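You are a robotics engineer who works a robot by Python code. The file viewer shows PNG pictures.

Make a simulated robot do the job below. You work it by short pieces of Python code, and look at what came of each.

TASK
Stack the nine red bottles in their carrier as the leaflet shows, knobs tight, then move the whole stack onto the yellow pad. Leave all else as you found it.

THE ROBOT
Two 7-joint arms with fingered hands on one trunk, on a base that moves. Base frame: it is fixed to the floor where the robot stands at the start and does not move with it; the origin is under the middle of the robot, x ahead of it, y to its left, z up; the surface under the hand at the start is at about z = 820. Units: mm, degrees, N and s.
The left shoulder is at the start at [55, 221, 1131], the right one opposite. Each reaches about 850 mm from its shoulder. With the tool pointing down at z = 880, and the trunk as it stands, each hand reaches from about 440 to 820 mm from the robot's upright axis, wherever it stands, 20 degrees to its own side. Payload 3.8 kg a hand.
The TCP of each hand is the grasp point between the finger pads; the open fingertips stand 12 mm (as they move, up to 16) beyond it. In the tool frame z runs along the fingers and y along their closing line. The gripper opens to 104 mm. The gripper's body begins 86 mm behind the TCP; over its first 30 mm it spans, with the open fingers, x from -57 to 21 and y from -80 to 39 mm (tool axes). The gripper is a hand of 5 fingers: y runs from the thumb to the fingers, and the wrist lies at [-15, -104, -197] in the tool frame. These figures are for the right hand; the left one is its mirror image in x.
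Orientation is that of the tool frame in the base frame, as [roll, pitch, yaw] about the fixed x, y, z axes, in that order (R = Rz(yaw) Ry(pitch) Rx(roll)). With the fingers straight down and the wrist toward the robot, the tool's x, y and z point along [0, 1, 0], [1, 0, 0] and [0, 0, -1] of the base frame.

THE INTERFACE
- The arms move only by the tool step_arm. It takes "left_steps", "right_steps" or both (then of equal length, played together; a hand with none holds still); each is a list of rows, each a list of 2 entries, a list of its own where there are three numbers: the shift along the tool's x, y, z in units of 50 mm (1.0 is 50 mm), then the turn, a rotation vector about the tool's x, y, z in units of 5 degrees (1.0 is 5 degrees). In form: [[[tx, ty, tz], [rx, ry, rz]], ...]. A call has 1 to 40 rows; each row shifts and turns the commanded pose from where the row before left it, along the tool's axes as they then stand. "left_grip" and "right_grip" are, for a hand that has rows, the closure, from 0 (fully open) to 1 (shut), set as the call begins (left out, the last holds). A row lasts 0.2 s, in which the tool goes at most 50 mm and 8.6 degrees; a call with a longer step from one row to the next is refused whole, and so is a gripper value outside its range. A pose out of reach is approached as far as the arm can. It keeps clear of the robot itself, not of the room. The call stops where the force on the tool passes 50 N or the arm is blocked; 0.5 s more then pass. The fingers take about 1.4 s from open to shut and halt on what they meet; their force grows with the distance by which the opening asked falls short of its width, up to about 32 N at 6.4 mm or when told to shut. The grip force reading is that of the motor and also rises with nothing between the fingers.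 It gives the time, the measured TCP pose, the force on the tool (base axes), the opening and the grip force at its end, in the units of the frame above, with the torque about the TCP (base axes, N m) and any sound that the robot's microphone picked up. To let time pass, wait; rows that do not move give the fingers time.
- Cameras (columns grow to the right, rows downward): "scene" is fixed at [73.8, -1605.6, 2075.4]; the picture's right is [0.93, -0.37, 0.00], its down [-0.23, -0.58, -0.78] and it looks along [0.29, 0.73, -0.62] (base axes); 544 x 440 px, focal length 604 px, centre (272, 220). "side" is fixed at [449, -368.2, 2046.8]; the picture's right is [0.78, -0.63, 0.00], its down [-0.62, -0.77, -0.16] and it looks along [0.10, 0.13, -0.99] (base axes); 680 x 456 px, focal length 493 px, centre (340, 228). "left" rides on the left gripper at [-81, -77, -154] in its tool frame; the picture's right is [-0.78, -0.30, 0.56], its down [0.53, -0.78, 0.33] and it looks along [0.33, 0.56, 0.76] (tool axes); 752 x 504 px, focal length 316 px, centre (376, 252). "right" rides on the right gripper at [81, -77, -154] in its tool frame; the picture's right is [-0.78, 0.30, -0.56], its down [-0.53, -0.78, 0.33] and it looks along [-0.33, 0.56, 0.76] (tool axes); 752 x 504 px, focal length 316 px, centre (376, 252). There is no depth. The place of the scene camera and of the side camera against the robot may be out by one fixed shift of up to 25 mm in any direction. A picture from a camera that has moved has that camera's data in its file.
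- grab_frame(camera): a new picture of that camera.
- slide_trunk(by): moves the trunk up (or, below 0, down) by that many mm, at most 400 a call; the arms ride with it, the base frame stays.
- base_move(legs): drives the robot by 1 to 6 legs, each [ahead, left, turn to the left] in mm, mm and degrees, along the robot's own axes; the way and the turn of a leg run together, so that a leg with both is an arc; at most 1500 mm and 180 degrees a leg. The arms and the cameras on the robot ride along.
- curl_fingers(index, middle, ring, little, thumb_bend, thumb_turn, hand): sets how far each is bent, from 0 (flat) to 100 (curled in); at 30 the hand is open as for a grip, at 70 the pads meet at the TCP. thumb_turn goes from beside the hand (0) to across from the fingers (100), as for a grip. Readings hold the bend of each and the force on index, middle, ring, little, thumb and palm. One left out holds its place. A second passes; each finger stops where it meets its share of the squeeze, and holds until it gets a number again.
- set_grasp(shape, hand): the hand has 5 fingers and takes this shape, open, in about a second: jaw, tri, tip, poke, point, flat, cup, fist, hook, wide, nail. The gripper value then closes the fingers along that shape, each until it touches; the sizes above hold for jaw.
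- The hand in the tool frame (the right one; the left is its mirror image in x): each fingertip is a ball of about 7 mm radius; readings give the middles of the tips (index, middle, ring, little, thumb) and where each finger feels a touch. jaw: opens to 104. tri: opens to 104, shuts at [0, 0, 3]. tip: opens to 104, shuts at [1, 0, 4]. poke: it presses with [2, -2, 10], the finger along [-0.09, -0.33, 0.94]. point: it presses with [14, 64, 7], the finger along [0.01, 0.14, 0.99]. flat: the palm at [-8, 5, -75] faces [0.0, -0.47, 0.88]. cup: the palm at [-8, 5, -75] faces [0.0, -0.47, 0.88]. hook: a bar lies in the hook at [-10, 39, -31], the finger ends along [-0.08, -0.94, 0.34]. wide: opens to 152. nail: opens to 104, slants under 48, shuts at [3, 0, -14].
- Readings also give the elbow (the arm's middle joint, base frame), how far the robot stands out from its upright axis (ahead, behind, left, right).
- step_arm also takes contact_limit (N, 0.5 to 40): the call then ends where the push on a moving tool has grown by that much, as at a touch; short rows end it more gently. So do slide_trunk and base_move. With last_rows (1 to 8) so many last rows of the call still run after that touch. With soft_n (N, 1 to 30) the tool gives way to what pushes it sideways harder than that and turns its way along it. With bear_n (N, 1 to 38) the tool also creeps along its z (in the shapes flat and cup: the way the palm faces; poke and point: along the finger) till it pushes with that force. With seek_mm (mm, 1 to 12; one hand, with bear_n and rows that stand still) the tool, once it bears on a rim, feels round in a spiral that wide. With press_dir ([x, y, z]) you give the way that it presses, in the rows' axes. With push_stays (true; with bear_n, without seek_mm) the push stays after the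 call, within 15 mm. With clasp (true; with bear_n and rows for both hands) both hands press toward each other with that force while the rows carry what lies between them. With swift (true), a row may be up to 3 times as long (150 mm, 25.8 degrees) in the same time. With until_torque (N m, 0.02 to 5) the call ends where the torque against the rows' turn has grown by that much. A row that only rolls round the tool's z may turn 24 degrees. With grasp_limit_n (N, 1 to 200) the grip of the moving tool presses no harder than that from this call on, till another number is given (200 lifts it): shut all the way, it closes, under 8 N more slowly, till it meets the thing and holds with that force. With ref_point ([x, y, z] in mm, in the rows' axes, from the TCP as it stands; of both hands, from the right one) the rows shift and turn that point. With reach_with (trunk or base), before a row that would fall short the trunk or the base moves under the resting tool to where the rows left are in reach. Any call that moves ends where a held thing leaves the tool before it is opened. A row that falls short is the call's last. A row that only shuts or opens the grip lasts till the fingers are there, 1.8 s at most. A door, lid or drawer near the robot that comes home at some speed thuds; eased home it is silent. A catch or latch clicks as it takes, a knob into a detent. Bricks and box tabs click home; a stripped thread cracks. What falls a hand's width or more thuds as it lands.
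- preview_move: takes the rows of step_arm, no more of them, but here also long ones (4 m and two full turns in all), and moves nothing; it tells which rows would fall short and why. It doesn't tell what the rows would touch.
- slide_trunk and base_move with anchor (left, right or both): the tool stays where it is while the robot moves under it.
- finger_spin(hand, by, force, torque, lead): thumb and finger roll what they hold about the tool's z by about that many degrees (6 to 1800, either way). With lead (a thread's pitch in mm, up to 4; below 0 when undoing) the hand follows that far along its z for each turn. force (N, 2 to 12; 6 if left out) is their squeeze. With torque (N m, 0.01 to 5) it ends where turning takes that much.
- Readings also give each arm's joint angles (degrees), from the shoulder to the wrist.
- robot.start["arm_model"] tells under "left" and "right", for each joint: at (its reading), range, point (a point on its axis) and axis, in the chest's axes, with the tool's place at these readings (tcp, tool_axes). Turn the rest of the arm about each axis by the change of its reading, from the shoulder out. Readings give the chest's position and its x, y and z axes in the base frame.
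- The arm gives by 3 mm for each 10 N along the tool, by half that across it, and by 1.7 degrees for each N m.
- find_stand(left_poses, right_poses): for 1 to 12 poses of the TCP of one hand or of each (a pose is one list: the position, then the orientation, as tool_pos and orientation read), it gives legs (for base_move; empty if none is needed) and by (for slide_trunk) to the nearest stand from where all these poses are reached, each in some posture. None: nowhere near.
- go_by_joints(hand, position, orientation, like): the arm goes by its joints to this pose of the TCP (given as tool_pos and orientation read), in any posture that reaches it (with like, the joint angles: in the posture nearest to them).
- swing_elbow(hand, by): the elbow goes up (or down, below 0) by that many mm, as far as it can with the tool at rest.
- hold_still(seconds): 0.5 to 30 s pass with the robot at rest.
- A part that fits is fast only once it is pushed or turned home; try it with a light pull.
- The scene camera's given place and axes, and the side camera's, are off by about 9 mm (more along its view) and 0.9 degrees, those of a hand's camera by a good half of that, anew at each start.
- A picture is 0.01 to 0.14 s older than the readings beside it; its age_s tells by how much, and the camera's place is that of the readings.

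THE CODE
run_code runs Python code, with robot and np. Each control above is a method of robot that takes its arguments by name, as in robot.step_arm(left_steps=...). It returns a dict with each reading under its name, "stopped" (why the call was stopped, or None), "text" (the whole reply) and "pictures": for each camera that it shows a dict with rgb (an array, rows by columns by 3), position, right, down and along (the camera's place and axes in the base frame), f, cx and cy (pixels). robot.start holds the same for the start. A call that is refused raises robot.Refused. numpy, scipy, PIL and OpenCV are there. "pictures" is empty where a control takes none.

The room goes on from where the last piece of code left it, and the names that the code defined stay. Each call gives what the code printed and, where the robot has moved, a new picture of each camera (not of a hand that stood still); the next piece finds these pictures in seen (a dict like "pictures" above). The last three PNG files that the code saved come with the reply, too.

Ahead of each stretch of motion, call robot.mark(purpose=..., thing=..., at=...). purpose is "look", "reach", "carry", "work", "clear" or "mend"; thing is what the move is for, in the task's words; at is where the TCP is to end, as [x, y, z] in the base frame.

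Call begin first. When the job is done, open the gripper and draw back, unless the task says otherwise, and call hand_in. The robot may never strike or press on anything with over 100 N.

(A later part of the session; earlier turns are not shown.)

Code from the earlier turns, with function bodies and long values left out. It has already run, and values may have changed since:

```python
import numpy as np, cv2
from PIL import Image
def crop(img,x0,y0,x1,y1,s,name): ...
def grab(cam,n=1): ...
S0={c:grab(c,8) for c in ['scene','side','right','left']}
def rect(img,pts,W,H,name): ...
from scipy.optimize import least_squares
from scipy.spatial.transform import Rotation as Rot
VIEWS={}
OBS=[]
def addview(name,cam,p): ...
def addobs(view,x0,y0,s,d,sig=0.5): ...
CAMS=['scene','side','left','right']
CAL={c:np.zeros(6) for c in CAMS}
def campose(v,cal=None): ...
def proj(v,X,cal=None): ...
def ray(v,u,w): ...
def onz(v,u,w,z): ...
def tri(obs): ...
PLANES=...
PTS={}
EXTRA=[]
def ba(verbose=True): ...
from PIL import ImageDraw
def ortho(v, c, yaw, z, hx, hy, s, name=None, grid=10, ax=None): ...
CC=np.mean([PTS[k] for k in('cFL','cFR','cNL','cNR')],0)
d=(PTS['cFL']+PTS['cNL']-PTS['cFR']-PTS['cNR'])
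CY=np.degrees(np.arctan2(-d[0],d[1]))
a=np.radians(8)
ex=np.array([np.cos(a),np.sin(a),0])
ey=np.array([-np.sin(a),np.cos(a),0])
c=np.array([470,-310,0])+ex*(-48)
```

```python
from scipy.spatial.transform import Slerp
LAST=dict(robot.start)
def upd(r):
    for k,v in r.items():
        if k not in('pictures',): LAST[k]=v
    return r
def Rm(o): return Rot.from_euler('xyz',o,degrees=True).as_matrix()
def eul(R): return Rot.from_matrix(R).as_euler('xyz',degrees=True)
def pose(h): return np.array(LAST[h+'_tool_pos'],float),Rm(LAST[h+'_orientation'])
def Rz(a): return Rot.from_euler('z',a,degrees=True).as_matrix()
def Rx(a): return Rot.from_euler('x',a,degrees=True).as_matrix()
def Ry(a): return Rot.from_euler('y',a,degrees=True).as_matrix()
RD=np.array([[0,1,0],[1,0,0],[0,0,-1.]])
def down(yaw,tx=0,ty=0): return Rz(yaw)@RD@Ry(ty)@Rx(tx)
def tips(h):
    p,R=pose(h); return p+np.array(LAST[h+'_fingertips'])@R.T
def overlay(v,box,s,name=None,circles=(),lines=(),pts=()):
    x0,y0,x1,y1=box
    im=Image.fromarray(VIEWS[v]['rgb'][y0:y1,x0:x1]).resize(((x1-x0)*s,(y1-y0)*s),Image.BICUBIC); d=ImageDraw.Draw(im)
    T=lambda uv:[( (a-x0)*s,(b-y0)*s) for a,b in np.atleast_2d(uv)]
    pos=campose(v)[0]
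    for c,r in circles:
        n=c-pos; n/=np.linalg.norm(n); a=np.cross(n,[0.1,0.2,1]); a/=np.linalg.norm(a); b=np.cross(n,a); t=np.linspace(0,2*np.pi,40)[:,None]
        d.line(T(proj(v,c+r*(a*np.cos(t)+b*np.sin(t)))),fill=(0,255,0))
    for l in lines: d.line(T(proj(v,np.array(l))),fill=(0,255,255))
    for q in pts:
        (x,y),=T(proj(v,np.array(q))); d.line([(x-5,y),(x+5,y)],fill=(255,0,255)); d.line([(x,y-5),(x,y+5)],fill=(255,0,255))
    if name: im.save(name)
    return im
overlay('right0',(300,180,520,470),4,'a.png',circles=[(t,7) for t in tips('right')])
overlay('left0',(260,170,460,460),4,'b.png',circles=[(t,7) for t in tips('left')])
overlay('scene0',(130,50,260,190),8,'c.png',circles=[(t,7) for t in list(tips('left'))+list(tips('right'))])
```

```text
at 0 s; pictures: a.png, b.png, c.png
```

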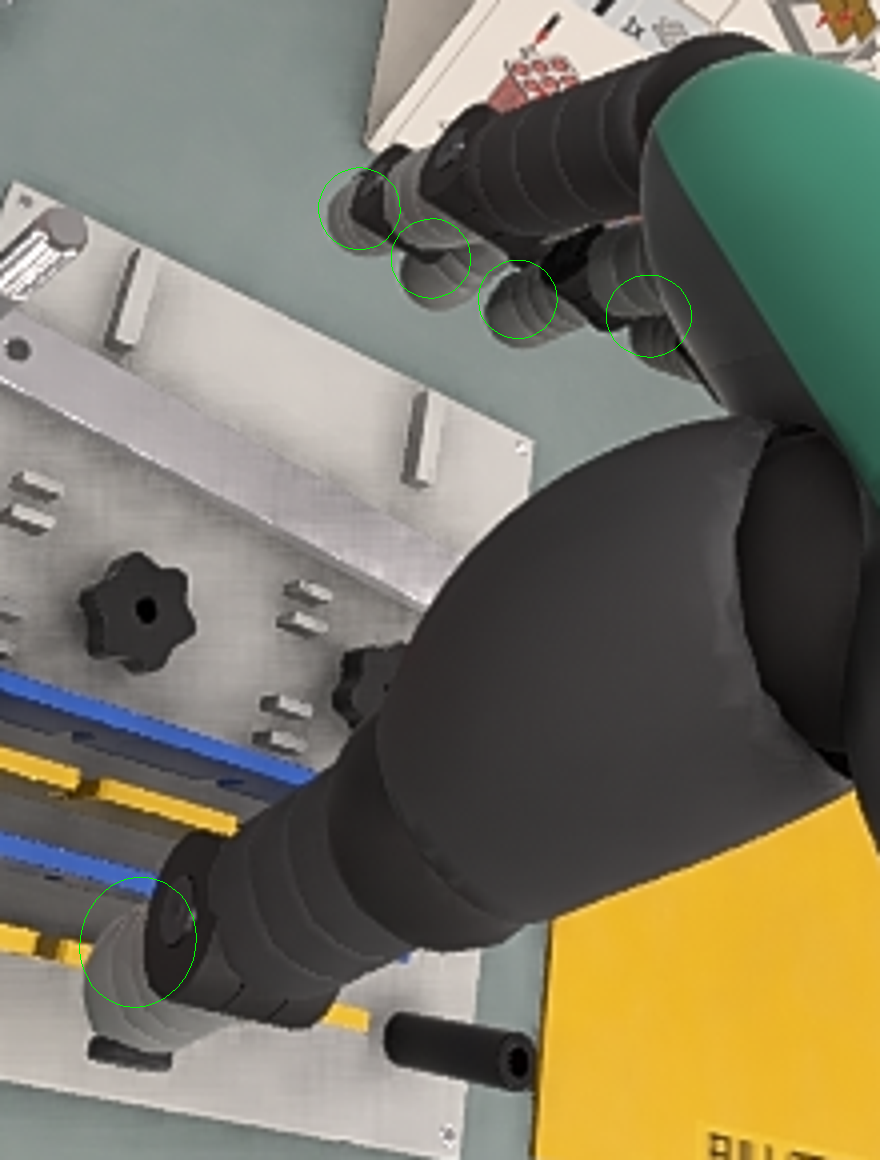

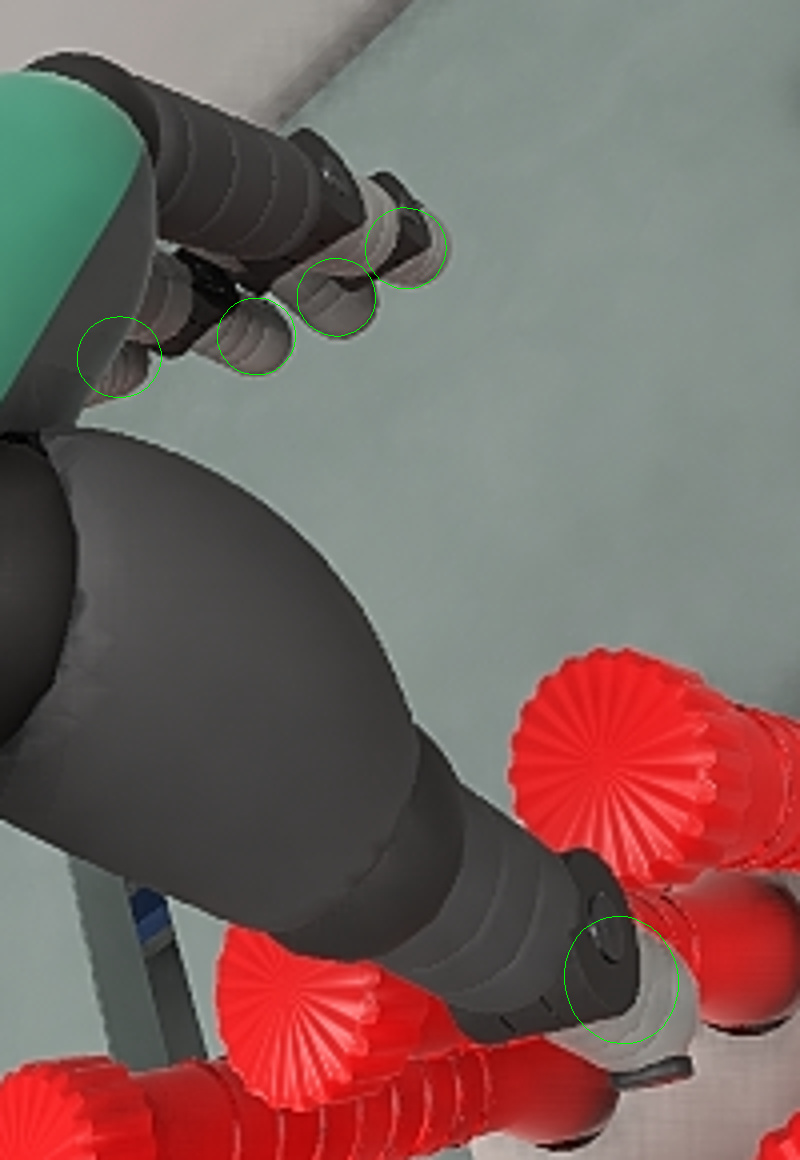

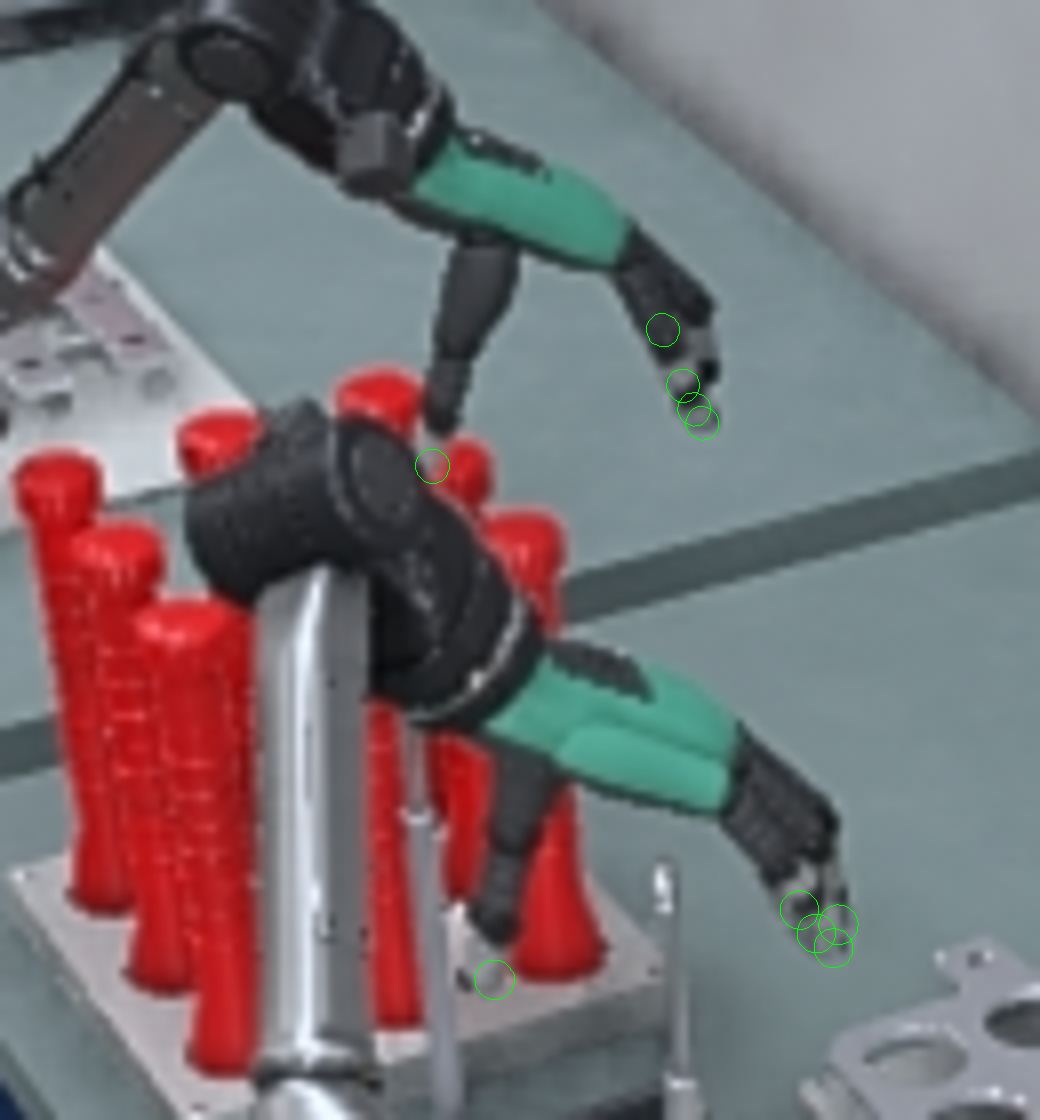

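```python
def rows_from(poses):
    rows=[]
    for (p0,R0),(p1,R1) in zip(poses[:-1],poses[1:]):
        t=R0.T@(p1-p0)/50; w=np.degrees(Rot.from_matrix(R0.T@R1).as_rotvec())/5
        rows.append([t.tolist(),w.tolist()])
    return rows
def path(start,wps,v=45,w=8,blend=30,acc=22,vend=None,n=None):
    # smooth path through waypoints; v mm/row, w deg/row, corners rounded by blend mm
    P=[start[0]]; Q=[start[1]]
    for x in wps:
        if isinstance(x,tuple): P.append(np.array(x[0],float)); Q.append(x[1])
        else: P.append(np.array(x,float)); Q.append(Q[-1])
    L=[max(np.linalg.norm(P[i+1]-P[i]),np.degrees(Rot.from_matrix(Q[i].T@Q[i+1]).magnitude())*v/w,1e-3) for i in range(len(P)-1)]
    S=np.concatenate([[0],np.cumsum(L)]); sl=Slerp(S,Rot.from_matrix(Q)); P=np.array(P)
    def lin(s): return np.array([np.interp(s,S,P[:,k]) for k in range(3)])
    def at(s):
        s=min(max(s,0),S[-1])
        for i in range(1,len(S)-1):
            b=min(blend,L[i-1]/2,L[i]/2)
            if b>0 and abs(s-S[i])<b:
                u=(s-S[i]+b)/(2*b); return (1-u)**2*lin(S[i]-b)+2*u*(1-u)*P[i]+u*u*lin(S[i]+b),sl(s).as_matrix()
        return lin(s),sl(s).as_matrix()
    T=S[-1]; N=1
    def prof(N):
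        k=np.arange(N); return np.minimum(v,np.minimum(acc*(k+.7),(acc*(N-k-.3) if vend is None else vend+acc*0.6*(N-k-1))))
    while prof(N).sum()<T: N+=1
    if n: N=max(N,n)
    d=prof(N); ss=np.concatenate([[0],np.cumsum(d)])*T/d.sum()
    return [at(s) for s in ss]
def show(r,hs=('left','right'),full=False):
    print('t',r.get('clock'),'stopped:',r.get('stopped'))
    for h in hs:
        if h+'_tool_pos' in r:
            print(h,r[h+'_tool_pos'],r[h+'_orientation'],'F',r[h+'_ft_force'],'T',r[h+'_torque'],'gap',r[h+'_finger_gap'],'ff',r[h+'_finger forces'])
    known=('clock','left_','right_','trunk travel','robot x','stands out','chest ')
    for l in r['text'].split('\n'):
        if full or not l.startswith(known) or 'touch' in l or 'mean' in l: print('  >',l)
def preview(h,wps,start=None):
    ps=[pose(h)]+[(np.array(x[0],float),x[1]) for x in wps]
    r=robot.preview_move(**{h+'_steps':rows_from(ps)}); return r['text']
def cpt(x,y,z): return np.array([CC[0],CC[1],0])+Rz(CY)@np.array([x,y,z])
def tpt(x,y,z): return np.array([470,-310,0])+Rz(8)@np.array([x,y,z])
print(preview('right',[(tpt(-45,17.5,940),down(8)),(tpt(-45,17.5,876),down(8)),(tpt(-45,17.5,940),down(8)),(cpt(-70,-113,940),down(CY)),(cpt(-30,0,930),down(CY)),(cpt(-30,0,874),down(CY))]))
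for wp in [(cpt(-30,0,874),down(CY)),(cpt(30,0,874),down(CY)),(cpt(0,29,874),down(CY+90,0,-30)),(cpt(0,29,874),down(CY+90,0,30)),(cpt(0,29,874),down(CY+90,0,0)),(cpt(0,-29,874),down(CY+90,0,0))]:
    print(wp[0],eul(wp[1]),wp[1][:,2],preview('right',[(wp[0]+[0,0,100],wp[1]),wp]))
```

```text
every row is in reach
right fingertips at the last pose, as now bent (base frame): [[489.0, -12.0, 871.0], [493.0, -28.0, 870.0], [496.0, -45.0, 874.0], [497.0, -60.0, 893.0], [375.0, -39.0, 872.0]]
[433.49 -29.13 874.  ] [180.     0.   100.68] [ 0.  0. -1.] every row is in reach
right fingertips at the last pose, as now bent (base frame): [[489.0, -12.0, 871.0], [493.0, -28.0, 870.0], [496.0, -45.0, 874.0], [497.0, -60.0, 893.0], [375.0, -39.0, 872.0]]
[492.45 -18.02 874.  ] [180.     0.   100.68] [ 0.  0. -1.] every row is in reach
right fingertips at the last pose, as now bent (base frame): [[548.0, -1.0, 871.0], [552.0, -17.0, 870.0], [555.0, -34.0, 874.0], [556.0, -49.0, 893.0], [434.0, -28.0, 872.0]]
[457.6    4.92 874.  ] [-180.     30.   -169.32] [ 0.49  0.09 -0.87] right hand would fall short: row 1, 2 (row 1: joint 7 at its end (1 is at the shoulder); short by 67.0 mm and 30.0 degrees; another posture of the arm reaches the last pose; with reach_with the robot looks for a place from which the rows are in reach)
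right fingertips at the last pose, as now bent (base frame): [[443.0, 62.0, 869.0], [458.0, 66.0, 876.0], [470.0, 68.0, 888.0], [474.0, 67.0, 912.0], [469.0, -52.0, 872.0]]
[457.6    4.92 874.  ] [-180.    -30.   -169.32] [-0.49 -0.09 -0.87] right hand would fall short: row 1, 2 (row 1: joint 7 at its end (1 is at the shoulder); short by 99.0 mm and 45.0 degrees; another posture of the arm reaches the last pose; with reach_with the robot looks for a place from which the rows are in reach)
right fingertips at the last pose, as now bent (base frame): [[440.0, 61.0, 875.0], [454.0, 65.0, 865.0], [470.0, 68.0, 860.0], [493.0, 70.0, 869.0], [467.0, -52.0, 872.0]]
[457.6    4.92 874.  ] [-180.      0.   -169.32] [ 0.  0. -1.] right hand would fall short: row 1, 2 (row 1: joint 7 at its end (1 is at the shoulder); short by 101.0 mm and 44.0 degrees; another posture of the arm reaches the last pose; with reach_with the robot looks for a place from which the rows are in reach)
right fingertips at the last pose, as now bent (base frame): [[441.0, 62.0, 871.0], [457.0, 66.0, 870.0], [474.0, 69.0, 874.0], [489.0, 70.0, 893.0], [468.0, -52.0, 872.0]]
[468.34 -52.07 874.  ] [-180.      0.   -169.32] [ 0.  0. -1.] right hand would fall short: row 1, 2 (row 1: joint 7 at its end (1 is at the shoulder); short by 92.0 mm and 49.0 degrees; another posture of the arm reaches the last pose; with reach_with the robot looks for a place from which the rows are in reach)
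right fingertips at the last pose, as now bent (base frame): [[451.0, 5.0, 871.0], [468.0, 9.0, 870.0], [485.0, 12.0, 874.0], [500.0, 13.0, 893.0], [479.0, -109.0, 872.0]]
at 0 s; pictures: scene, side
```

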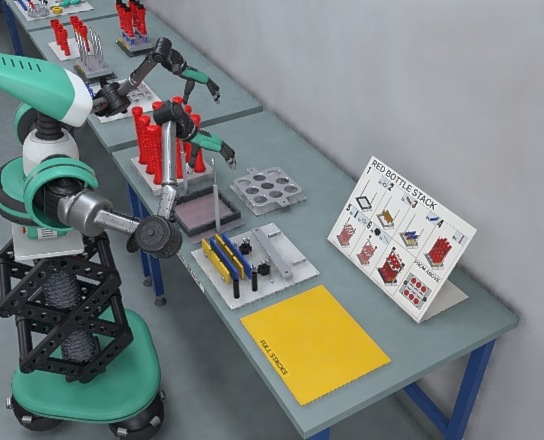

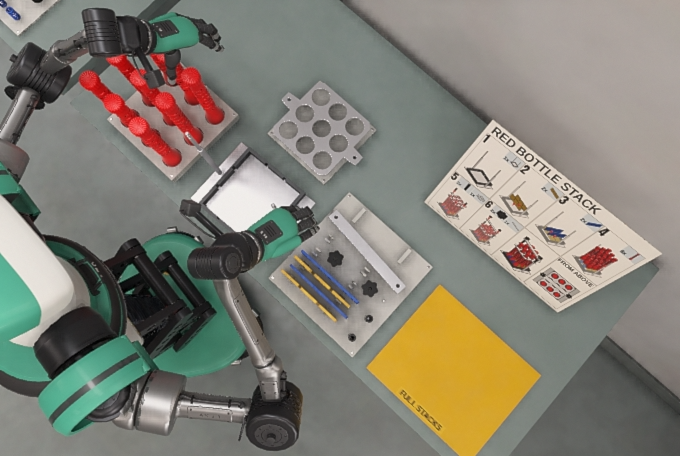

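```python
AM=robot.start['arm_model']
def chest(): return np.array(LAST['chest position'],float),np.array(LAST['chest axes'],float).T
def rod(a,t):
    K=np.array([[0,-a[2],a[1]],[a[2],0,-a[0]],[-a[1],a[0],0]]); return np.eye(3)+np.sin(t)*K+(1-np.cos(t))*K@K
AMn={h:dict(at=np.array(m['at']),pt=np.array(m['point']),ax=np.array([np.array(a)/np.linalg.norm(a) for a in m['axis']]),tcp=np.array(m['tcp']),R=np.array(m['tool_axes']).T,rng=np.array(m['range'])) for h,m in AM.items()}
def fk(h,q,ch=None):
    m=AMn[h]; cp,cR=ch or chest(); R=cR.copy(); t=cp.copy(); J=[];A=[]
    for i in range(7):
        J.append(R@m['pt'][i]+t); A.append(R@m['ax'][i])
        Ri=rod(m['ax'][i],np.radians(q[i]-m['at'][i])); t=t+R@(m['pt'][i]-Ri@m['pt'][i]); R=R@Ri
    return R@m['tcp']+t,R@m['R'],np.array(J),np.array(A)
def ik(h,p,R,q0,ch=None,ez=None,wq=0.02):
    m=AMn[h]
    def res(q):
        a,B,J,_=fk(h,q,ch); r=[(a-p),np.degrees(Rot.from_matrix(B.T@R).as_rotvec())*3,(q-q0)*wq*0.1]
        if ez is not None: r.append([(J[3][2]-ez)*0.02])
        return np.concatenate(r)
    s=least_squares(res,np.clip(q0,m['rng'][:,0]+.1,m['rng'][:,1]-.1),bounds=(m['rng'][:,0],m['rng'][:,1]))
    return s.x,np.linalg.norm(s.fun[:6])
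for h in('left','right'):
    a,B,J,_=fk(h,LAST[h+'_joint angles']); print(a,eul(B),J[3],J[5])
qa=np.array(LAST['right_joint angles']); qb=qa+[0,0,0,0,180,-217,180]
tests={'Y1':(tpt(-45,17.5,876),down(8)),'B2':(tpt(21,11,876),down(8)),'cY1':(cpt(-30,0,874),down(CY)),'cY2':(cpt(30,0,874),down(CY))}
for ty in(0,25,45):
    tests[f'pickB ty{ty}']=(tpt(21,11,876),down(8,0,ty))
    for y in(29,-29): tests[f'cB{y} ty{ty}']=(cpt(0,y,874),down(CY+90,0,ty))
for k,(p,R) in tests.items():
    for q0 in(qa,qb):
        q,e=ik('right',p,R,q0); J=fk('right',q)[2]; print(k,q.round(0),round(e,1),'elbow',J[3].round(0),'wrist',J[5].round(0))
```

```text
[ 545.39  196.89 1112.47] [-179.98   -0.03   90.  ] [ 286.68  396.69 1085.27] [ 441.02  211.71 1309.76]
[ 461.83 -181.43 1108.63] [179.97  -0.01  90.01] [ 251.09 -437.23 1107.79] [ 357.36 -196.47 1305.8 ]
Y1 [  66.   96.  -69.  135. -122.   49. -136.] 0.0 elbow [  58. -513. 1141.] wrist [ 322. -328. 1073.]
Y1 [ 66.  96. -70. 135.  58. -49.  44.] 0.0 elbow [  58. -513. 1141.] wrist [ 322. -328. 1073.]
B2 [  60.   82.  -60.  122. -120.   55. -142.] 0.0 elbow [ 114. -506. 1102.] wrist [ 388. -326. 1073.]
B2 [ 60.  82. -60. 122.  60. -55.  38.] 0.0 elbow [ 114. -506. 1102.] wrist [ 388. -326. 1073.]
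cY1 [  65.   38.  -70.  128. -147.   91. -113.] 0.0 elbow [ 266. -378. 1002.] wrist [ 334.  -63. 1071.]
cY1 [ 65.  38. -70. 128.  33. -91.  67.] 0.0 elbow [ 266. -378. 1002.] wrist [ 334.  -63. 1071.]
cY2 [  68.   33.  -69.  116. -145.   86. -118.] 0.0 elbow [ 284. -356. 1007.] wrist [ 393.  -52. 1071.]
cY2 [ 68.  33. -69. 116.  35. -86.  62.] 0.0 elbow [ 284. -356. 1007.] wrist [ 393.  -52. 1071.]
pickB ty0 [  60.   82.  -60.  122. -120.   55. -142.] 0.0 elbow [ 114. -506. 1102.] wrist [ 388. -326. 1073.]
pickB ty0 [ 60.  82. -60. 122.  60. -55.  38.] 0.0 elbow [ 114. -506. 1102.] wrist [ 388. -326. 1073.]
cB29 ty0 [ 133.   16. -147.   99. -164.  -33. -106.] 26.0 elbow [ 306. -285. 1269.] wrist [ 485. -107. 1057.]
cB29 ty0 [ 61.  26. -52.  96.  84. -84. -45.] 0.0 elbow [ 280. -330.  977.] wrist [ 492.  -95. 1071.]
cB-29 ty0 [ 138.   30. -147.  121. -108.    5. -172.] 76.7 elbow [ 276. -350. 1274.] wrist [ 394. -139. 1051.]
cB-29 ty0 [ 58.  33. -47.  97.  87. -87. -51.] 0.0 elbow [ 264. -359.  978.] wrist [ 502. -152. 1071.]
pickB ty25 [  12.   43.   11.  111. -112.   77. -170.] 0.0 elbow [  96. -423.  922.] wrist [ 399. -407. 1048.]
pickB ty25 [ 12.  43.  11. 111.  68. -77.  10.] 0.0 elbow [  95. -423.  922.] wrist [ 399. -407. 1048.]
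cB29 ty25 [  98.   35.  -96.  108.  -90.   55. -172.] 119.2 elbow [ 311. -363. 1120.] wrist [ 430.  -58. 1083.]
cB29 ty25 [  65.   12.  -47.   70.   90. -102.  -43.] 0.0 elbow [ 305. -262.  983.] wrist [ 572.  -80. 1046.]
cB-29 ty25 [ 113.   41. -115.  115.  -90.   43. -172.] 132.9 elbow [ 290. -390. 1177.] wrist [ 416. -103. 1076.]
cB-29 ty25 [  64.   18.  -44.   70.   91. -106.  -47.] 0.0 elbow [ 299. -292.  984.] wrist [ 583. -137. 1046.]
pickB ty45 [   9.   47.   11.  101.  -90.   70. -172.] 4.3 elbow [  85. -438.  936.] wrist [ 406. -456. 1008.]
pickB ty45 [ 15.  33.  19. 100.  79. -83.   5.] 0.0 elbow [ 106. -385.  893.] wrist [ 407. -459. 1005.]
cB29 ty45 [  60.   17.  -45.   83.  -90.  101. -172.] 123.7 elbow [ 291. -284.  968.] wrist [ 535.  -84. 1062.]
cB29 ty45 [  70.   -0.  -42.   40.   89. -115.  -45.] 0.0 elbow [ 321. -199. 1009.] wrist [ 624.  -70. 1003.]
cB-29 ty45 [  57.   19.  -37.   83.  -90.  108. -172.] 134.6 elbow [ 279. -299.  959.] wrist [ 548. -138. 1062.]
cB-29 ty45 [  73.    8.  -51.   41.   99. -115.  -49.] 0.0 elbow [ 326. -239. 1019.] wrist [ 635. -127. 1003.]
at 0 s; pictures: none, as the robot has not moved
```

```python
tests={}
for ty in(-25,-35,-45):
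    tests[f'pickB ty{ty}']=(tpt(21,11,876),down(8,0,ty))
    for y in(29,-29): tests[f'cB{y} ty{ty}']=(cpt(0,y,874),down(CY+90,0,ty))
for k,(p,R) in tests.items():
    for q0 in(np.array([65,38,-70,128,-147,91,-113.]),np.array([65,38,-70,128,33,-91,67.])):
        q,e=ik('right',p,R,q0); J=fk('right',q)[2]; print(k,q.round(0),round(e,1),'elbow',J[3].round(0),'wrist',J[5].round(0))
for zz in(950,1050):
    q1,e=ik('right',tpt(-45,17.5,zz),down(8),np.array([66,96,-70,135,58,-49,44.])); print(q1,e)
    for u in np.linspace(0,1,9):
        a,B,J,_=fk('right',qa+(q1-qa)*u); print(a.round(0),B[:,2].round(2),J[5].round(0),(a+B@[81,-77,-154]).round(0))
```

```text
pickB ty-25 [  67.   72.  -68.  127. -146.   79. -138.] 0.0 elbow [ 159. -489. 1077.] wrist [ 376. -242. 1061.]
pickB ty-25 [ 67.  72. -68. 127.  34. -79.  42.] 0.0 elbow [ 159. -489. 1077.] wrist [ 376. -242. 1061.]
cB29 ty-25 [ 138.   22. -146.  117. -164.   -4. -123.] 0.0 elbow [ 285. -315. 1286.] wrist [ 408. -111. 1059.]
cB29 ty-25 [ 63.  42. -64. 117.  71. -58. -44.] 0.0 elbow [ 253. -396. 1004.] wrist [ 408. -111. 1059.]
cB-29 ty-25 [ 136.   36. -147.  122. -127.    3. -172.] 21.0 elbow [ 266. -378. 1260.] wrist [ 392. -161. 1047.]
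cB-29 ty-25 [ 57.  49. -55. 117.  78. -60. -54.] 0.0 elbow [ 221. -425. 1002.] wrist [ 419. -168. 1059.]
pickB ty-35 [  68.   67.  -73.  128. -155.   88. -139.] 0.0 elbow [ 180. -478. 1066.] wrist [ 372. -211. 1046.]
pickB ty-35 [ 68.  67. -73. 128.  25. -88.  41.] 0.0 elbow [ 180. -478. 1066.] wrist [ 372. -211. 1046.]
cB29 ty-35 [ 130.   33. -139.  123. -153.   10. -149.] 0.0 elbow [ 286. -361. 1245.] wrist [ 378. -116. 1044.]
cB29 ty-35 [ 72.  48. -77. 123.  62. -45. -37.] 0.0 elbow [ 249. -419. 1037.] wrist [ 378. -116. 1044.]
cB-29 ty-35 [ 136.   40. -147.  123. -143.    2. -165.] 0.0 elbow [ 258. -394. 1251.] wrist [ 389. -173. 1044.]
cB-29 ty-35 [ 63.  57. -66. 123.  72. -45. -52.] 0.0 elbow [ 209. -449. 1031.] wrist [ 389. -173. 1044.]
pickB ty-45 [  71.   62.  -80.  127. -164.   95. -140.] 0.0 elbow [ 200. -465. 1059.] wrist [ 368. -183. 1026.]
pickB ty-45 [ 70.  62. -79. 127.  16. -95.  39.] 0.0 elbow [ 200. -465. 1058.] wrist [ 368. -183. 1026.]
cB29 ty-45 [ 110.   46. -121.  127. -154.   23. -172.] 0.0 elbow [ 274. -414. 1156.] wrist [ 350. -122. 1024.]
cB29 ty-45 [  89.   51. -100.  127.   39.  -31.  -16.] 0.0 elbow [ 256. -430. 1089.] wrist [ 350. -122. 1024.]
cB-29 ty-45 [ 123.   52. -136.  128. -161.   13. -166.] 0.0 elbow [ 243. -437. 1190.] wrist [ 361. -179. 1024.]
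cB-29 ty-45 [ 80.  62. -90. 128.  56. -28. -39.] 0.0 elbow [ 207. -465. 1077.] wrist [ 361. -179. 1024.]
[ 73.15  97.78 -61.73 136.18  72.68 -58.37  37.5 ] 5.3539710921401145e-05
[ 462. -181. 1109.] [ 0.  0. -1.] [ 357. -196. 1306.] [ 385. -100. 1263.]
[ 419.  -96. 1102.] [-0.22  0.49 -0.84] [ 361. -211. 1284.] [ 386. -105. 1289.]
[ 376.  -36. 1147.] [-0.39  0.86 -0.34] [ 363. -227. 1263.] [ 411. -139. 1303.]
[ 377.  -21. 1220.] [-0.22  0.93  0.3 ] [ 362. -243. 1241.] [ 449. -188. 1276.]
[ 432.  -55. 1271.] [0.31 0.69 0.65] [ 359. -260. 1220.] [ 463. -232. 1207.]
[ 508. -125. 1254.] [0.84 0.28 0.46] [ 354. -278. 1200.] [ 433. -250. 1132.]
[ 550. -205. 1166.] [ 0.99 -0.07 -0.16] [ 345. -295. 1181.] [ 379. -243. 1091.]
[ 521. -269. 1047.] [ 0.62 -0.17 -0.77] [ 335. -312. 1163.] [ 340. -229. 1093.]
[ 423. -299.  950.] [ 0.  0. -1.] [ 322. -328. 1147.] [ 335. -229. 1104.]
[ 83.48  92.85 -51.36 131.48  86.34 -75.2   32.95] 9.514010189901754e-05
[ 462. -181. 1109.] [ 0.  0. -1.] [ 357. -196. 1306.] [ 385. -100. 1263.]
[ 418.  -86. 1124.] [-0.21  0.53 -0.82] [ 357. -213. 1298.] [ 378. -107. 1309.]
[ 372.  -27. 1198.] [-0.39  0.88 -0.26] [ 356. -230. 1289.] [ 399. -146. 1344.]
[ 372.  -25. 1301.] [-0.24  0.87  0.43] [ 353. -247. 1282.] [ 437. -201. 1334.]
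[ 431.  -79. 1370.] [0.28 0.53 0.8 ] [ 350. -264. 1274.] [ 456. -243. 1277.]
[ 511. -163. 1359.] [0.81 0.07 0.58] [ 345. -280. 1267.] [ 435. -256. 1211.]
[ 555. -241. 1267.] [ 0.97 -0.22 -0.1 ] [ 338. -297. 1260.] [ 386. -244. 1178.]
[ 524. -288. 1144.] [ 0.62 -0.22 -0.75] [ 331. -313. 1253.] [ 348. -229. 1186.]
[ 423. -299. 1050.] [ 0.  0. -1.] [ 322. -328. 1247.] [ 335. -229. 1204.]
at 0 s; pictures: none, as the robot has not moved
```

```python
def go(h,wps,grip=None,v=45,w=8,blend=30,acc=22,vend=None,n=None,tail=0,quiet=False,**kw):
    ps=path(pose(h),wps,v,w,blend,acc,vend,n); rows=rows_from(ps)+[[[0,0,0],[0,0,0]]]*tail
    assert len(rows)<=40,len(rows)
    a={h+'_steps':rows}
    if grip is not None: a[h+'_grip']=float(grip)
    r=upd(robot.step_arm(**a,**kw))
    if not quiet: show(r,(h,)); print('  err',(pose(h)[0]-ps[-1][0]).round(1),np.degrees(Rot.from_matrix(pose(h)[1]@ps[-1][1].T).as_rotvec()).round(2),'rows',len(rows))
    return r
def mark(p,t,at): robot.mark(purpose=p,thing=t,at=[float(x) for x in at])
def snap(cam,name,n=4):
    p=grab(cam,n); addview(name,cam,p)
    if cam in('left','right'): VIEWS[name]['tool']=pose(cam); VIEWS[name]['tips']=tips(cam)
    return name
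VIEWS['right0']['tool']=pose('right');VIEWS['right0']['tips']=tips('right');VIEWS['left0']['tool']=pose('left');VIEWS['left0']['tips']=tips('left')
mark('reach','near yellow divider',tpt(-45,17.5,877))
r=upd(robot.set_grasp(shape='tri',hand='right')); show(r,('right',)); print(r['right_fingertips'],r['right_bend'])
r=go('right',[(tpt(-45,30,1000),down(6)),(tpt(-45,17.5,915),down(8))],grip=0.88); print(r['text'])
```

```text
t 0.9 stopped: None
right [462.6, -183.0, 1109.2] [-180.0, 0.1, 90.1] F [-0.4, 0.2, 0.6] T [0.01, 0.01, -0.02] gap 101.8 ff [0.1, 0.1, 0.0, 0.0, 0.1, 0.1]
[[8.8, 58.8, 3.5], [-9.1, 59.0, 3.5], [-24.8, -7.8, -49.8], [-37.6, -8.3, -55.8], [0.6, -58.5, 1.7]] [31.0, 30.0, 92.0, 92.0, 30.0, 97.0]
t 3.0 stopped: None
right [420.8, -299.4, 914.6] [180.0, 0.0, 98.0] F [-0.4, -0.1, 0.9] T [0.0, 0.01, 0.02] gap 11.2 ff [0.0, 0.0, 0.1, 0.0, 0.0, 0.0]
  > right joints allow a turn about the tool's z of: [70.0, -20.0]
  err [-2.2 -0.5 -0.4] [ 0. -0.  0.] rows 8
clock: 3.0
left_tool_pos: [545.1, 195.6, 1112.9]
left_orientation: [180.0, -0.1, 90.0]
left_ft_force: [-0.4, 0.1, 0.1]
left_torque: [0.05, 0.02, -0.01]
left_finger_gap: 103.7
left_finger_force: 0.0
left_shape: jaw
left_bend: [30.0, 30.0, 30.0, 30.0, 30.0, 97.0]
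left_finger forces: [0.1, 0.0, 0.0, 0.0, 0.1, 0.0]
left_fingertips: [[-5.7, 57.9, 2.0], [11.3, 59.6, 3.9], [27.8, 60.2, 0.7], [42.7, 57.1, -19.1], [-0.2, -58.8, 2.0]]
left_joint angles: [82.6, 40.1, -36.8, 104.9, 54.3, -108.5, 39.9]
left_elbow: [287.6, 398.4, 1086.2]
right_tool_pos: [420.8, -299.4, 914.6]
right_orientation: [180.0, 0.0, 98.0]
right_ft_force: [-0.4, -0.1, 0.9]
right_torque: [0.0, 0.01, 0.02]
right_finger_gap: 11.2
right_finger_force: 0.0
right_shape: tri
right_bend: [67.0, 67.0, 95.0, 97.0, 66.0, 100.0]
right_finger forces: [0.0, 0.0, 0.1, 0.0, 0.0, 0.0]
right_fingertips: [[8.7, 11.1, 3.9], [-8.2, 10.9, 3.4], [-23.9, -7.3, -55.9], [-37.0, -7.4, -63.5], [0.0, -10.4, 1.2]]
right_joint angles: [56.2, 99.2, -52.6, 136.9, -113.3, 51.8, -138.4]
right_elbow: [54.7, -515.9, 1157.6]
right joints allow a turn about the tool's z of: [70.0, -20.0]
trunk travel left (down, up): [-211.0, 246.0]
robot x, y, heading: [3.6, 3.4, -0.3]
stands out: [622.0, 316.0, 475.0, 584.0]
chest position: [16.2, 0.2, 1136.0]
chest axes: [[0.987, -0.0001, -0.1604], [0.0001, 1.0, 0.0], [0.1604, 0.0, 0.987]]
at 3 s; pictures: scene, right, side
```

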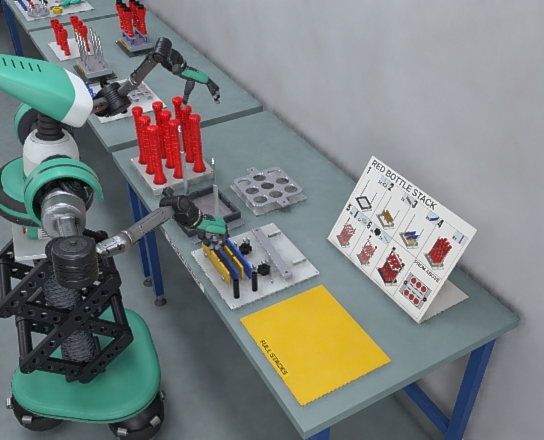

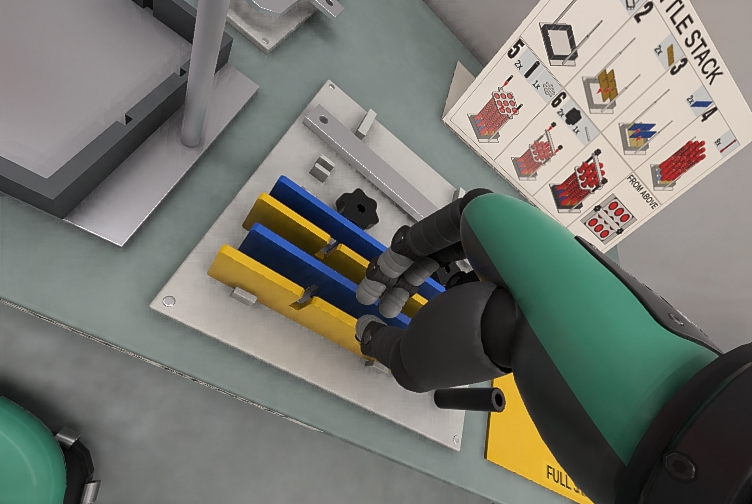

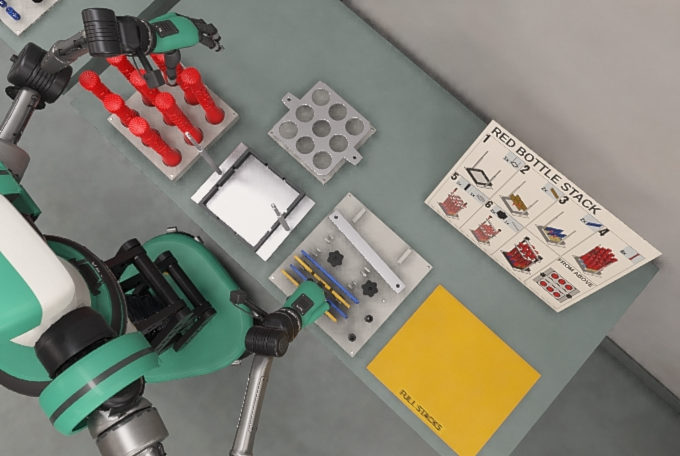

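```python
snap('right','right1',6); snap('side','side1',6); snap('scene','scene1',6)
overlay('right1',(140,60,420,340),5,'a.png',pts=[PTS[k] for k in PTS])
overlay('right1',(300,200,520,460),5,'b.png',circles=[(t,7) for t in tips('right')],pts=[PTS[k] for k in PTS])
overlay('right1',(0,0,360,260),4,'c.png',pts=[PTS[k] for k in PTS])
```

```text
at 3 s; pictures: a.png, b.png, c.png
```

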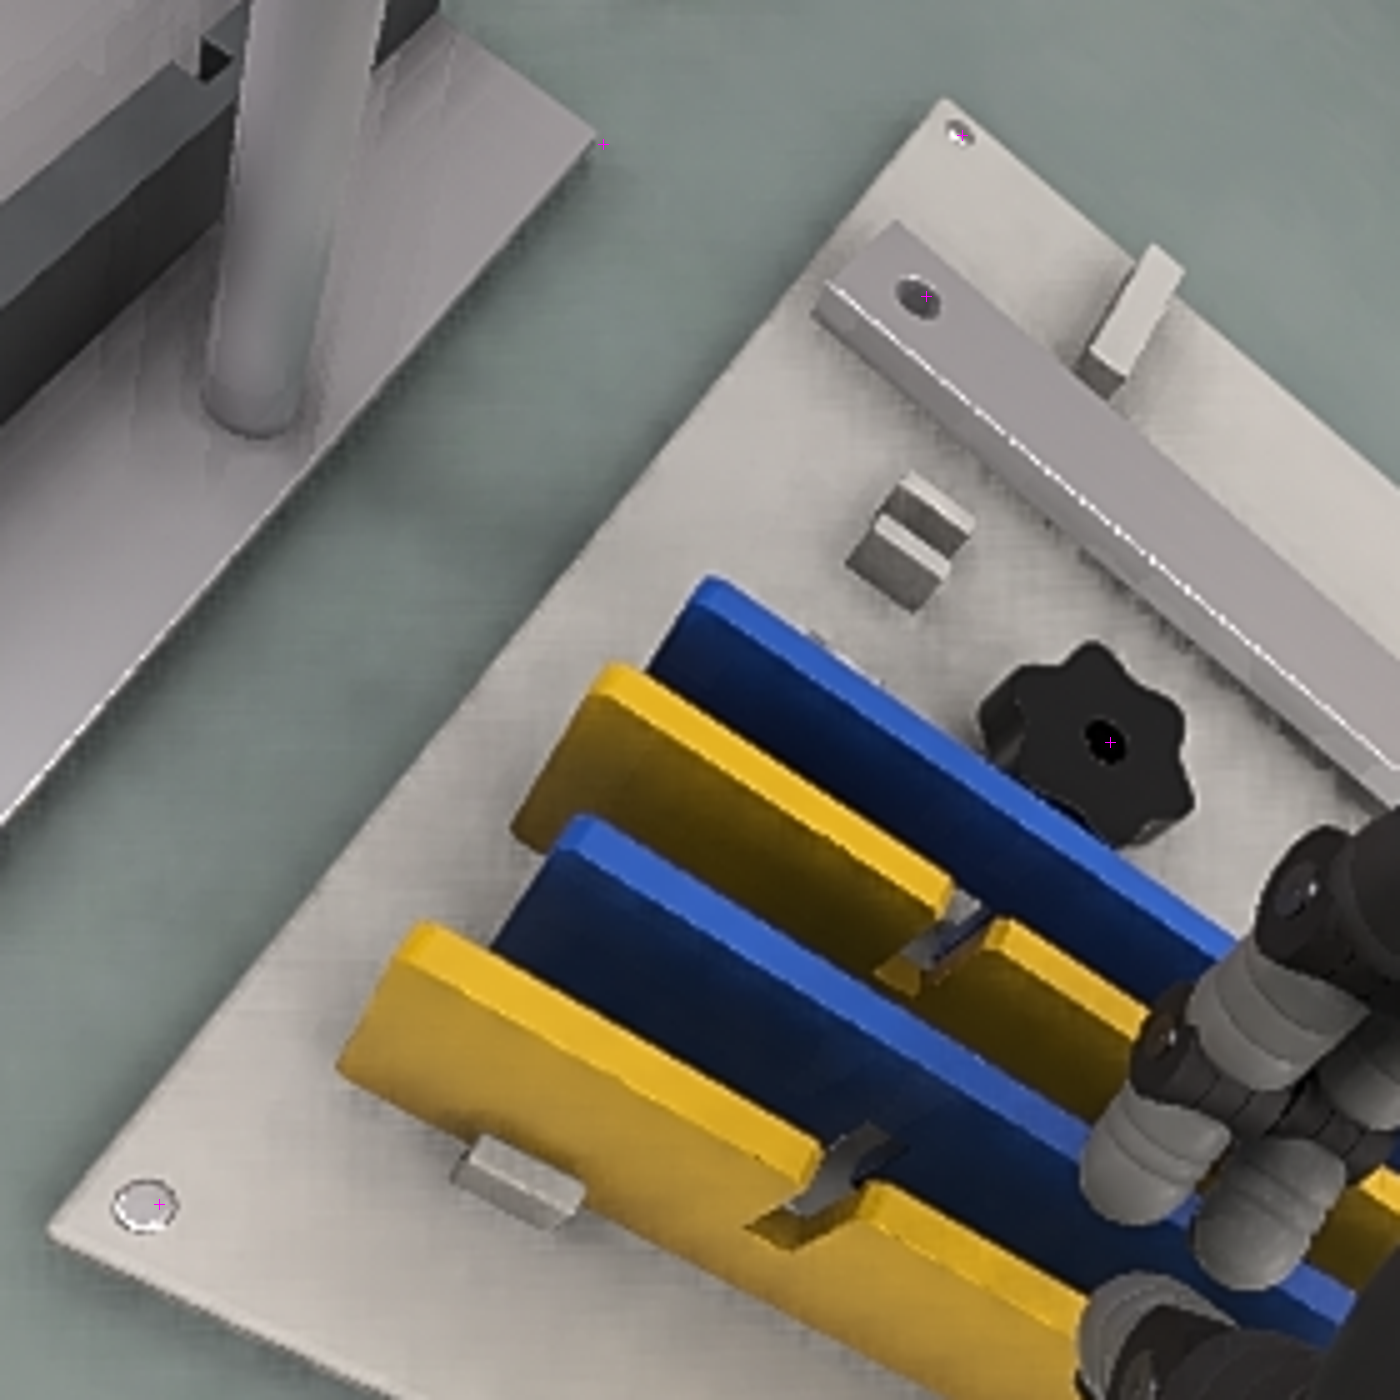

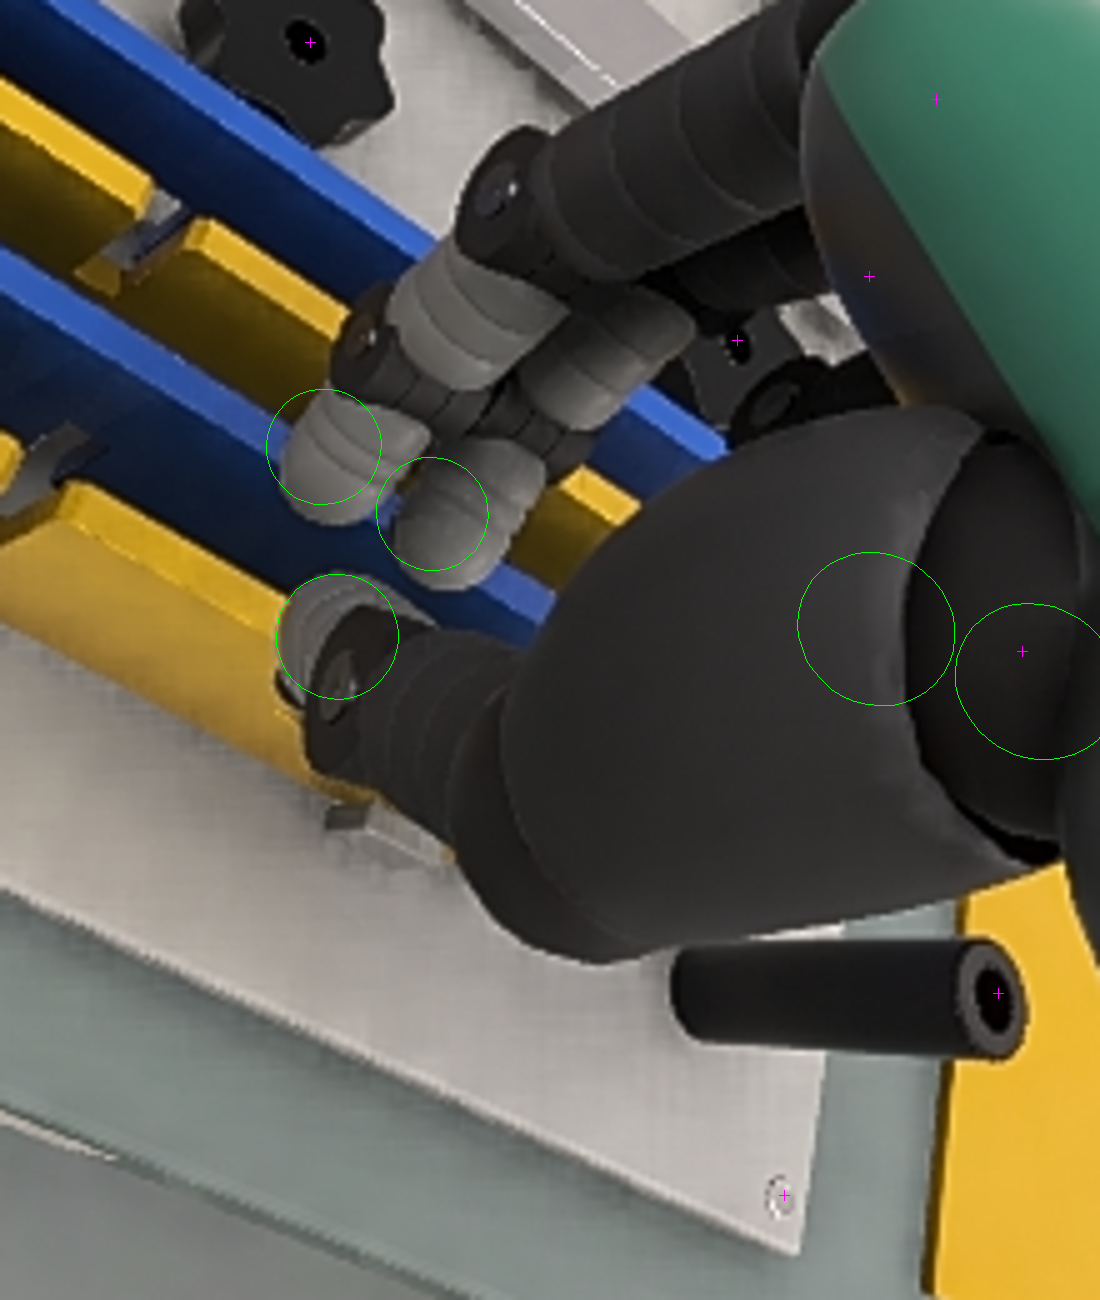

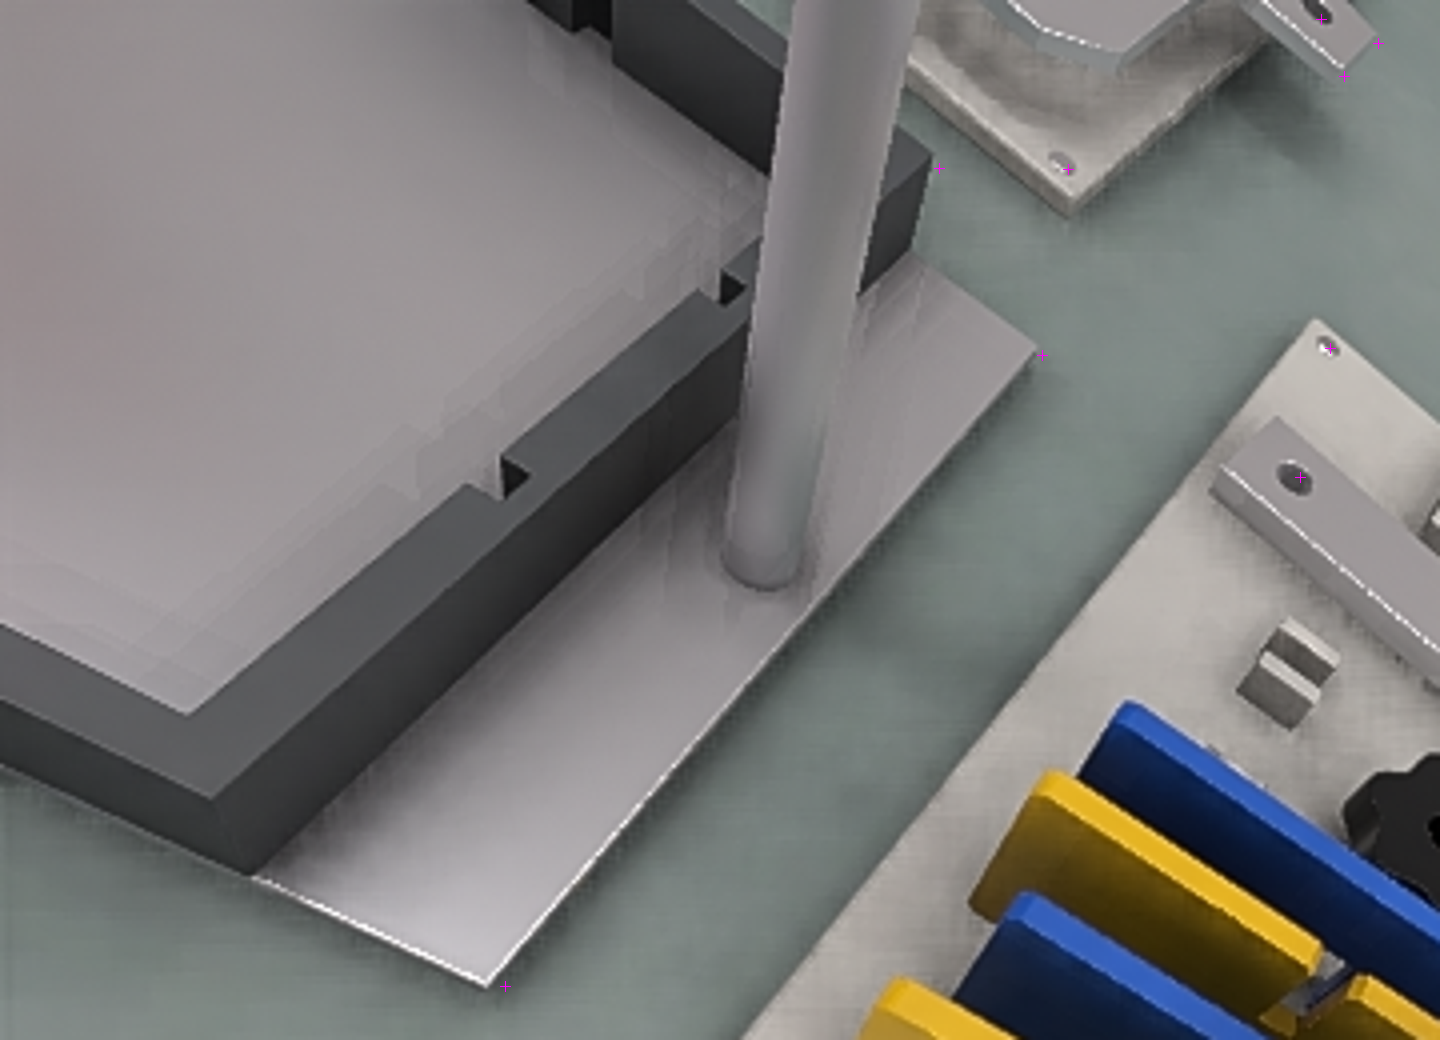

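```python
addobs('right1',140,60,5,dict(ptFL=(959,132),ptNL=(146,1206),barL=(918,299),k1=(1105,741),cFR=(596,134)),0.35)
addobs('right1',300,200,5,dict(k2=(737,348),sl1=(992,999),ptNR=(779,1197)),0.4)
addobs('right1',0,0,4,dict(cNR=(486,986),rFR=(932,155),rNR=(213,798),iNR=(189,715),stNR=(1061,163),hpR=(1318,10),eRfo=(1376,37),eRno=(1339,71),nRNn=(503,499),nRNf=(530,475),nRFn=(723,305),nRFf=(745,286)),0.4)
addobs('right0',0,150,5,dict(rNR=(869,1253),iNR=(835,1198),nRNn=(977,945),nRNf=(990,911),nRFn=(1083,690),nRFf=(1093,664)))
PLANES[4]+=['rNR','iNR','nRNn','nRNf','nRFn','nRFf']
ba()
for n in PTS: print(n,PTS[n].round(1),end='; ')
overlay('side1',(180,130,330,270),8,'a.png',pts=[PTS[k] for k in PTS])
overlay('scene1',(150,150,260,270),10,'b.png',pts=[PTS[k] for k in PTS],circles=[(t,7) for t in tips('right')[[0,1,4]]])
```

```text
scene [-3.45  6.94 10.7   0.48  0.43  0.65]
side [-2.09  3.4   6.91  0.27  0.47  0.58]
left [-1.3   2.25 -1.51 -0.18  0.38 -0.46]
right [ 2.02  1.47  1.3  -0.39 -0.19  0.33]
right0 rms 0.48 [('eRfi', np.float64(1.9))]
left0 rms 0.37 [('eRfi', np.float64(1.1))]
side0 rms 0.45 [('rFL', np.float64(1.2)), ('rFR', np.float64(1.2))]
scene0 rms 0.58 [('barR', np.float64(1.7))]
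right1 rms 0.18 []
barL [ 590.8 -190.   843.1]; barR [ 598.8 -413.8  843.2]; cFL [530.3 115.8 831.3]; cFR [ 575.  -128.   831.3]; cNL [343.9  81.4 831.3]; cNR [ 389.1 -162.9  831.3]; eLfi [712.4  99.1 859.2]; eLfo [702.8 133.8 859.2]; eLni [676.4  94.8 859.2]; eLno [675.5 130.1 859.2]; eRfi [737.1 -83.9 859.1]; eRfo [ 736.5 -118.4  859.2]; eRni [701.  -88.  859.2]; eRno [ 709.5 -121.6  859.1]; hpL [691.5 117.7 859.2]; hpR [ 721.8 -105.5  859.3]; iFL [529.   74.6 857.1]; k1 [ 524.  -268.9  856.6]; k2 [ 540.6 -377.9  856.6]; ptFL [ 653.5 -167.8  831.7]; ptFR [ 688.7 -429.1  831.7]; ptNL [ 377.7 -205.8  831.7]; ptNR [ 413.  -466.2  831.7]; rFL [536.2  84.8 857.1]; rFR [569.7 -96.7 857.1]; rkFR [559.2 178.8 850.8]; rkNL [311.8 366.9 850.8]; rkNR [341.2 149.1 850.8]; rodL [ 438.9   86.3 1108.7]; rodR [ 480.6 -134.  1108.7]; shL [ 439.5   87.  1013. ]; shR [ 480.5 -134.3 1013. ]; sl1 [ 435.6 -435.1  896.3]; sl2 [ 492.9 -426.7  896.3]; stFL [786.9 111.6 831.7]; stFR [810.4 -72.1 831.7]; stNL [605.   86.6 831.7]; stNR [629.6 -94.9 831.7]; iNR [ 390.1 -121.4  857.1]; nRFf [ 508.8 -103.9  857.2]; nRFn [ 502.1 -105.1  857.1]; nRNf [ 450.1 -115.1  857.1]; nRNn [ 443.6 -116.4  857.2]; rNR [ 383.2 -131.7  857.1];
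at 3 s; pictures: a.png, b.png
```

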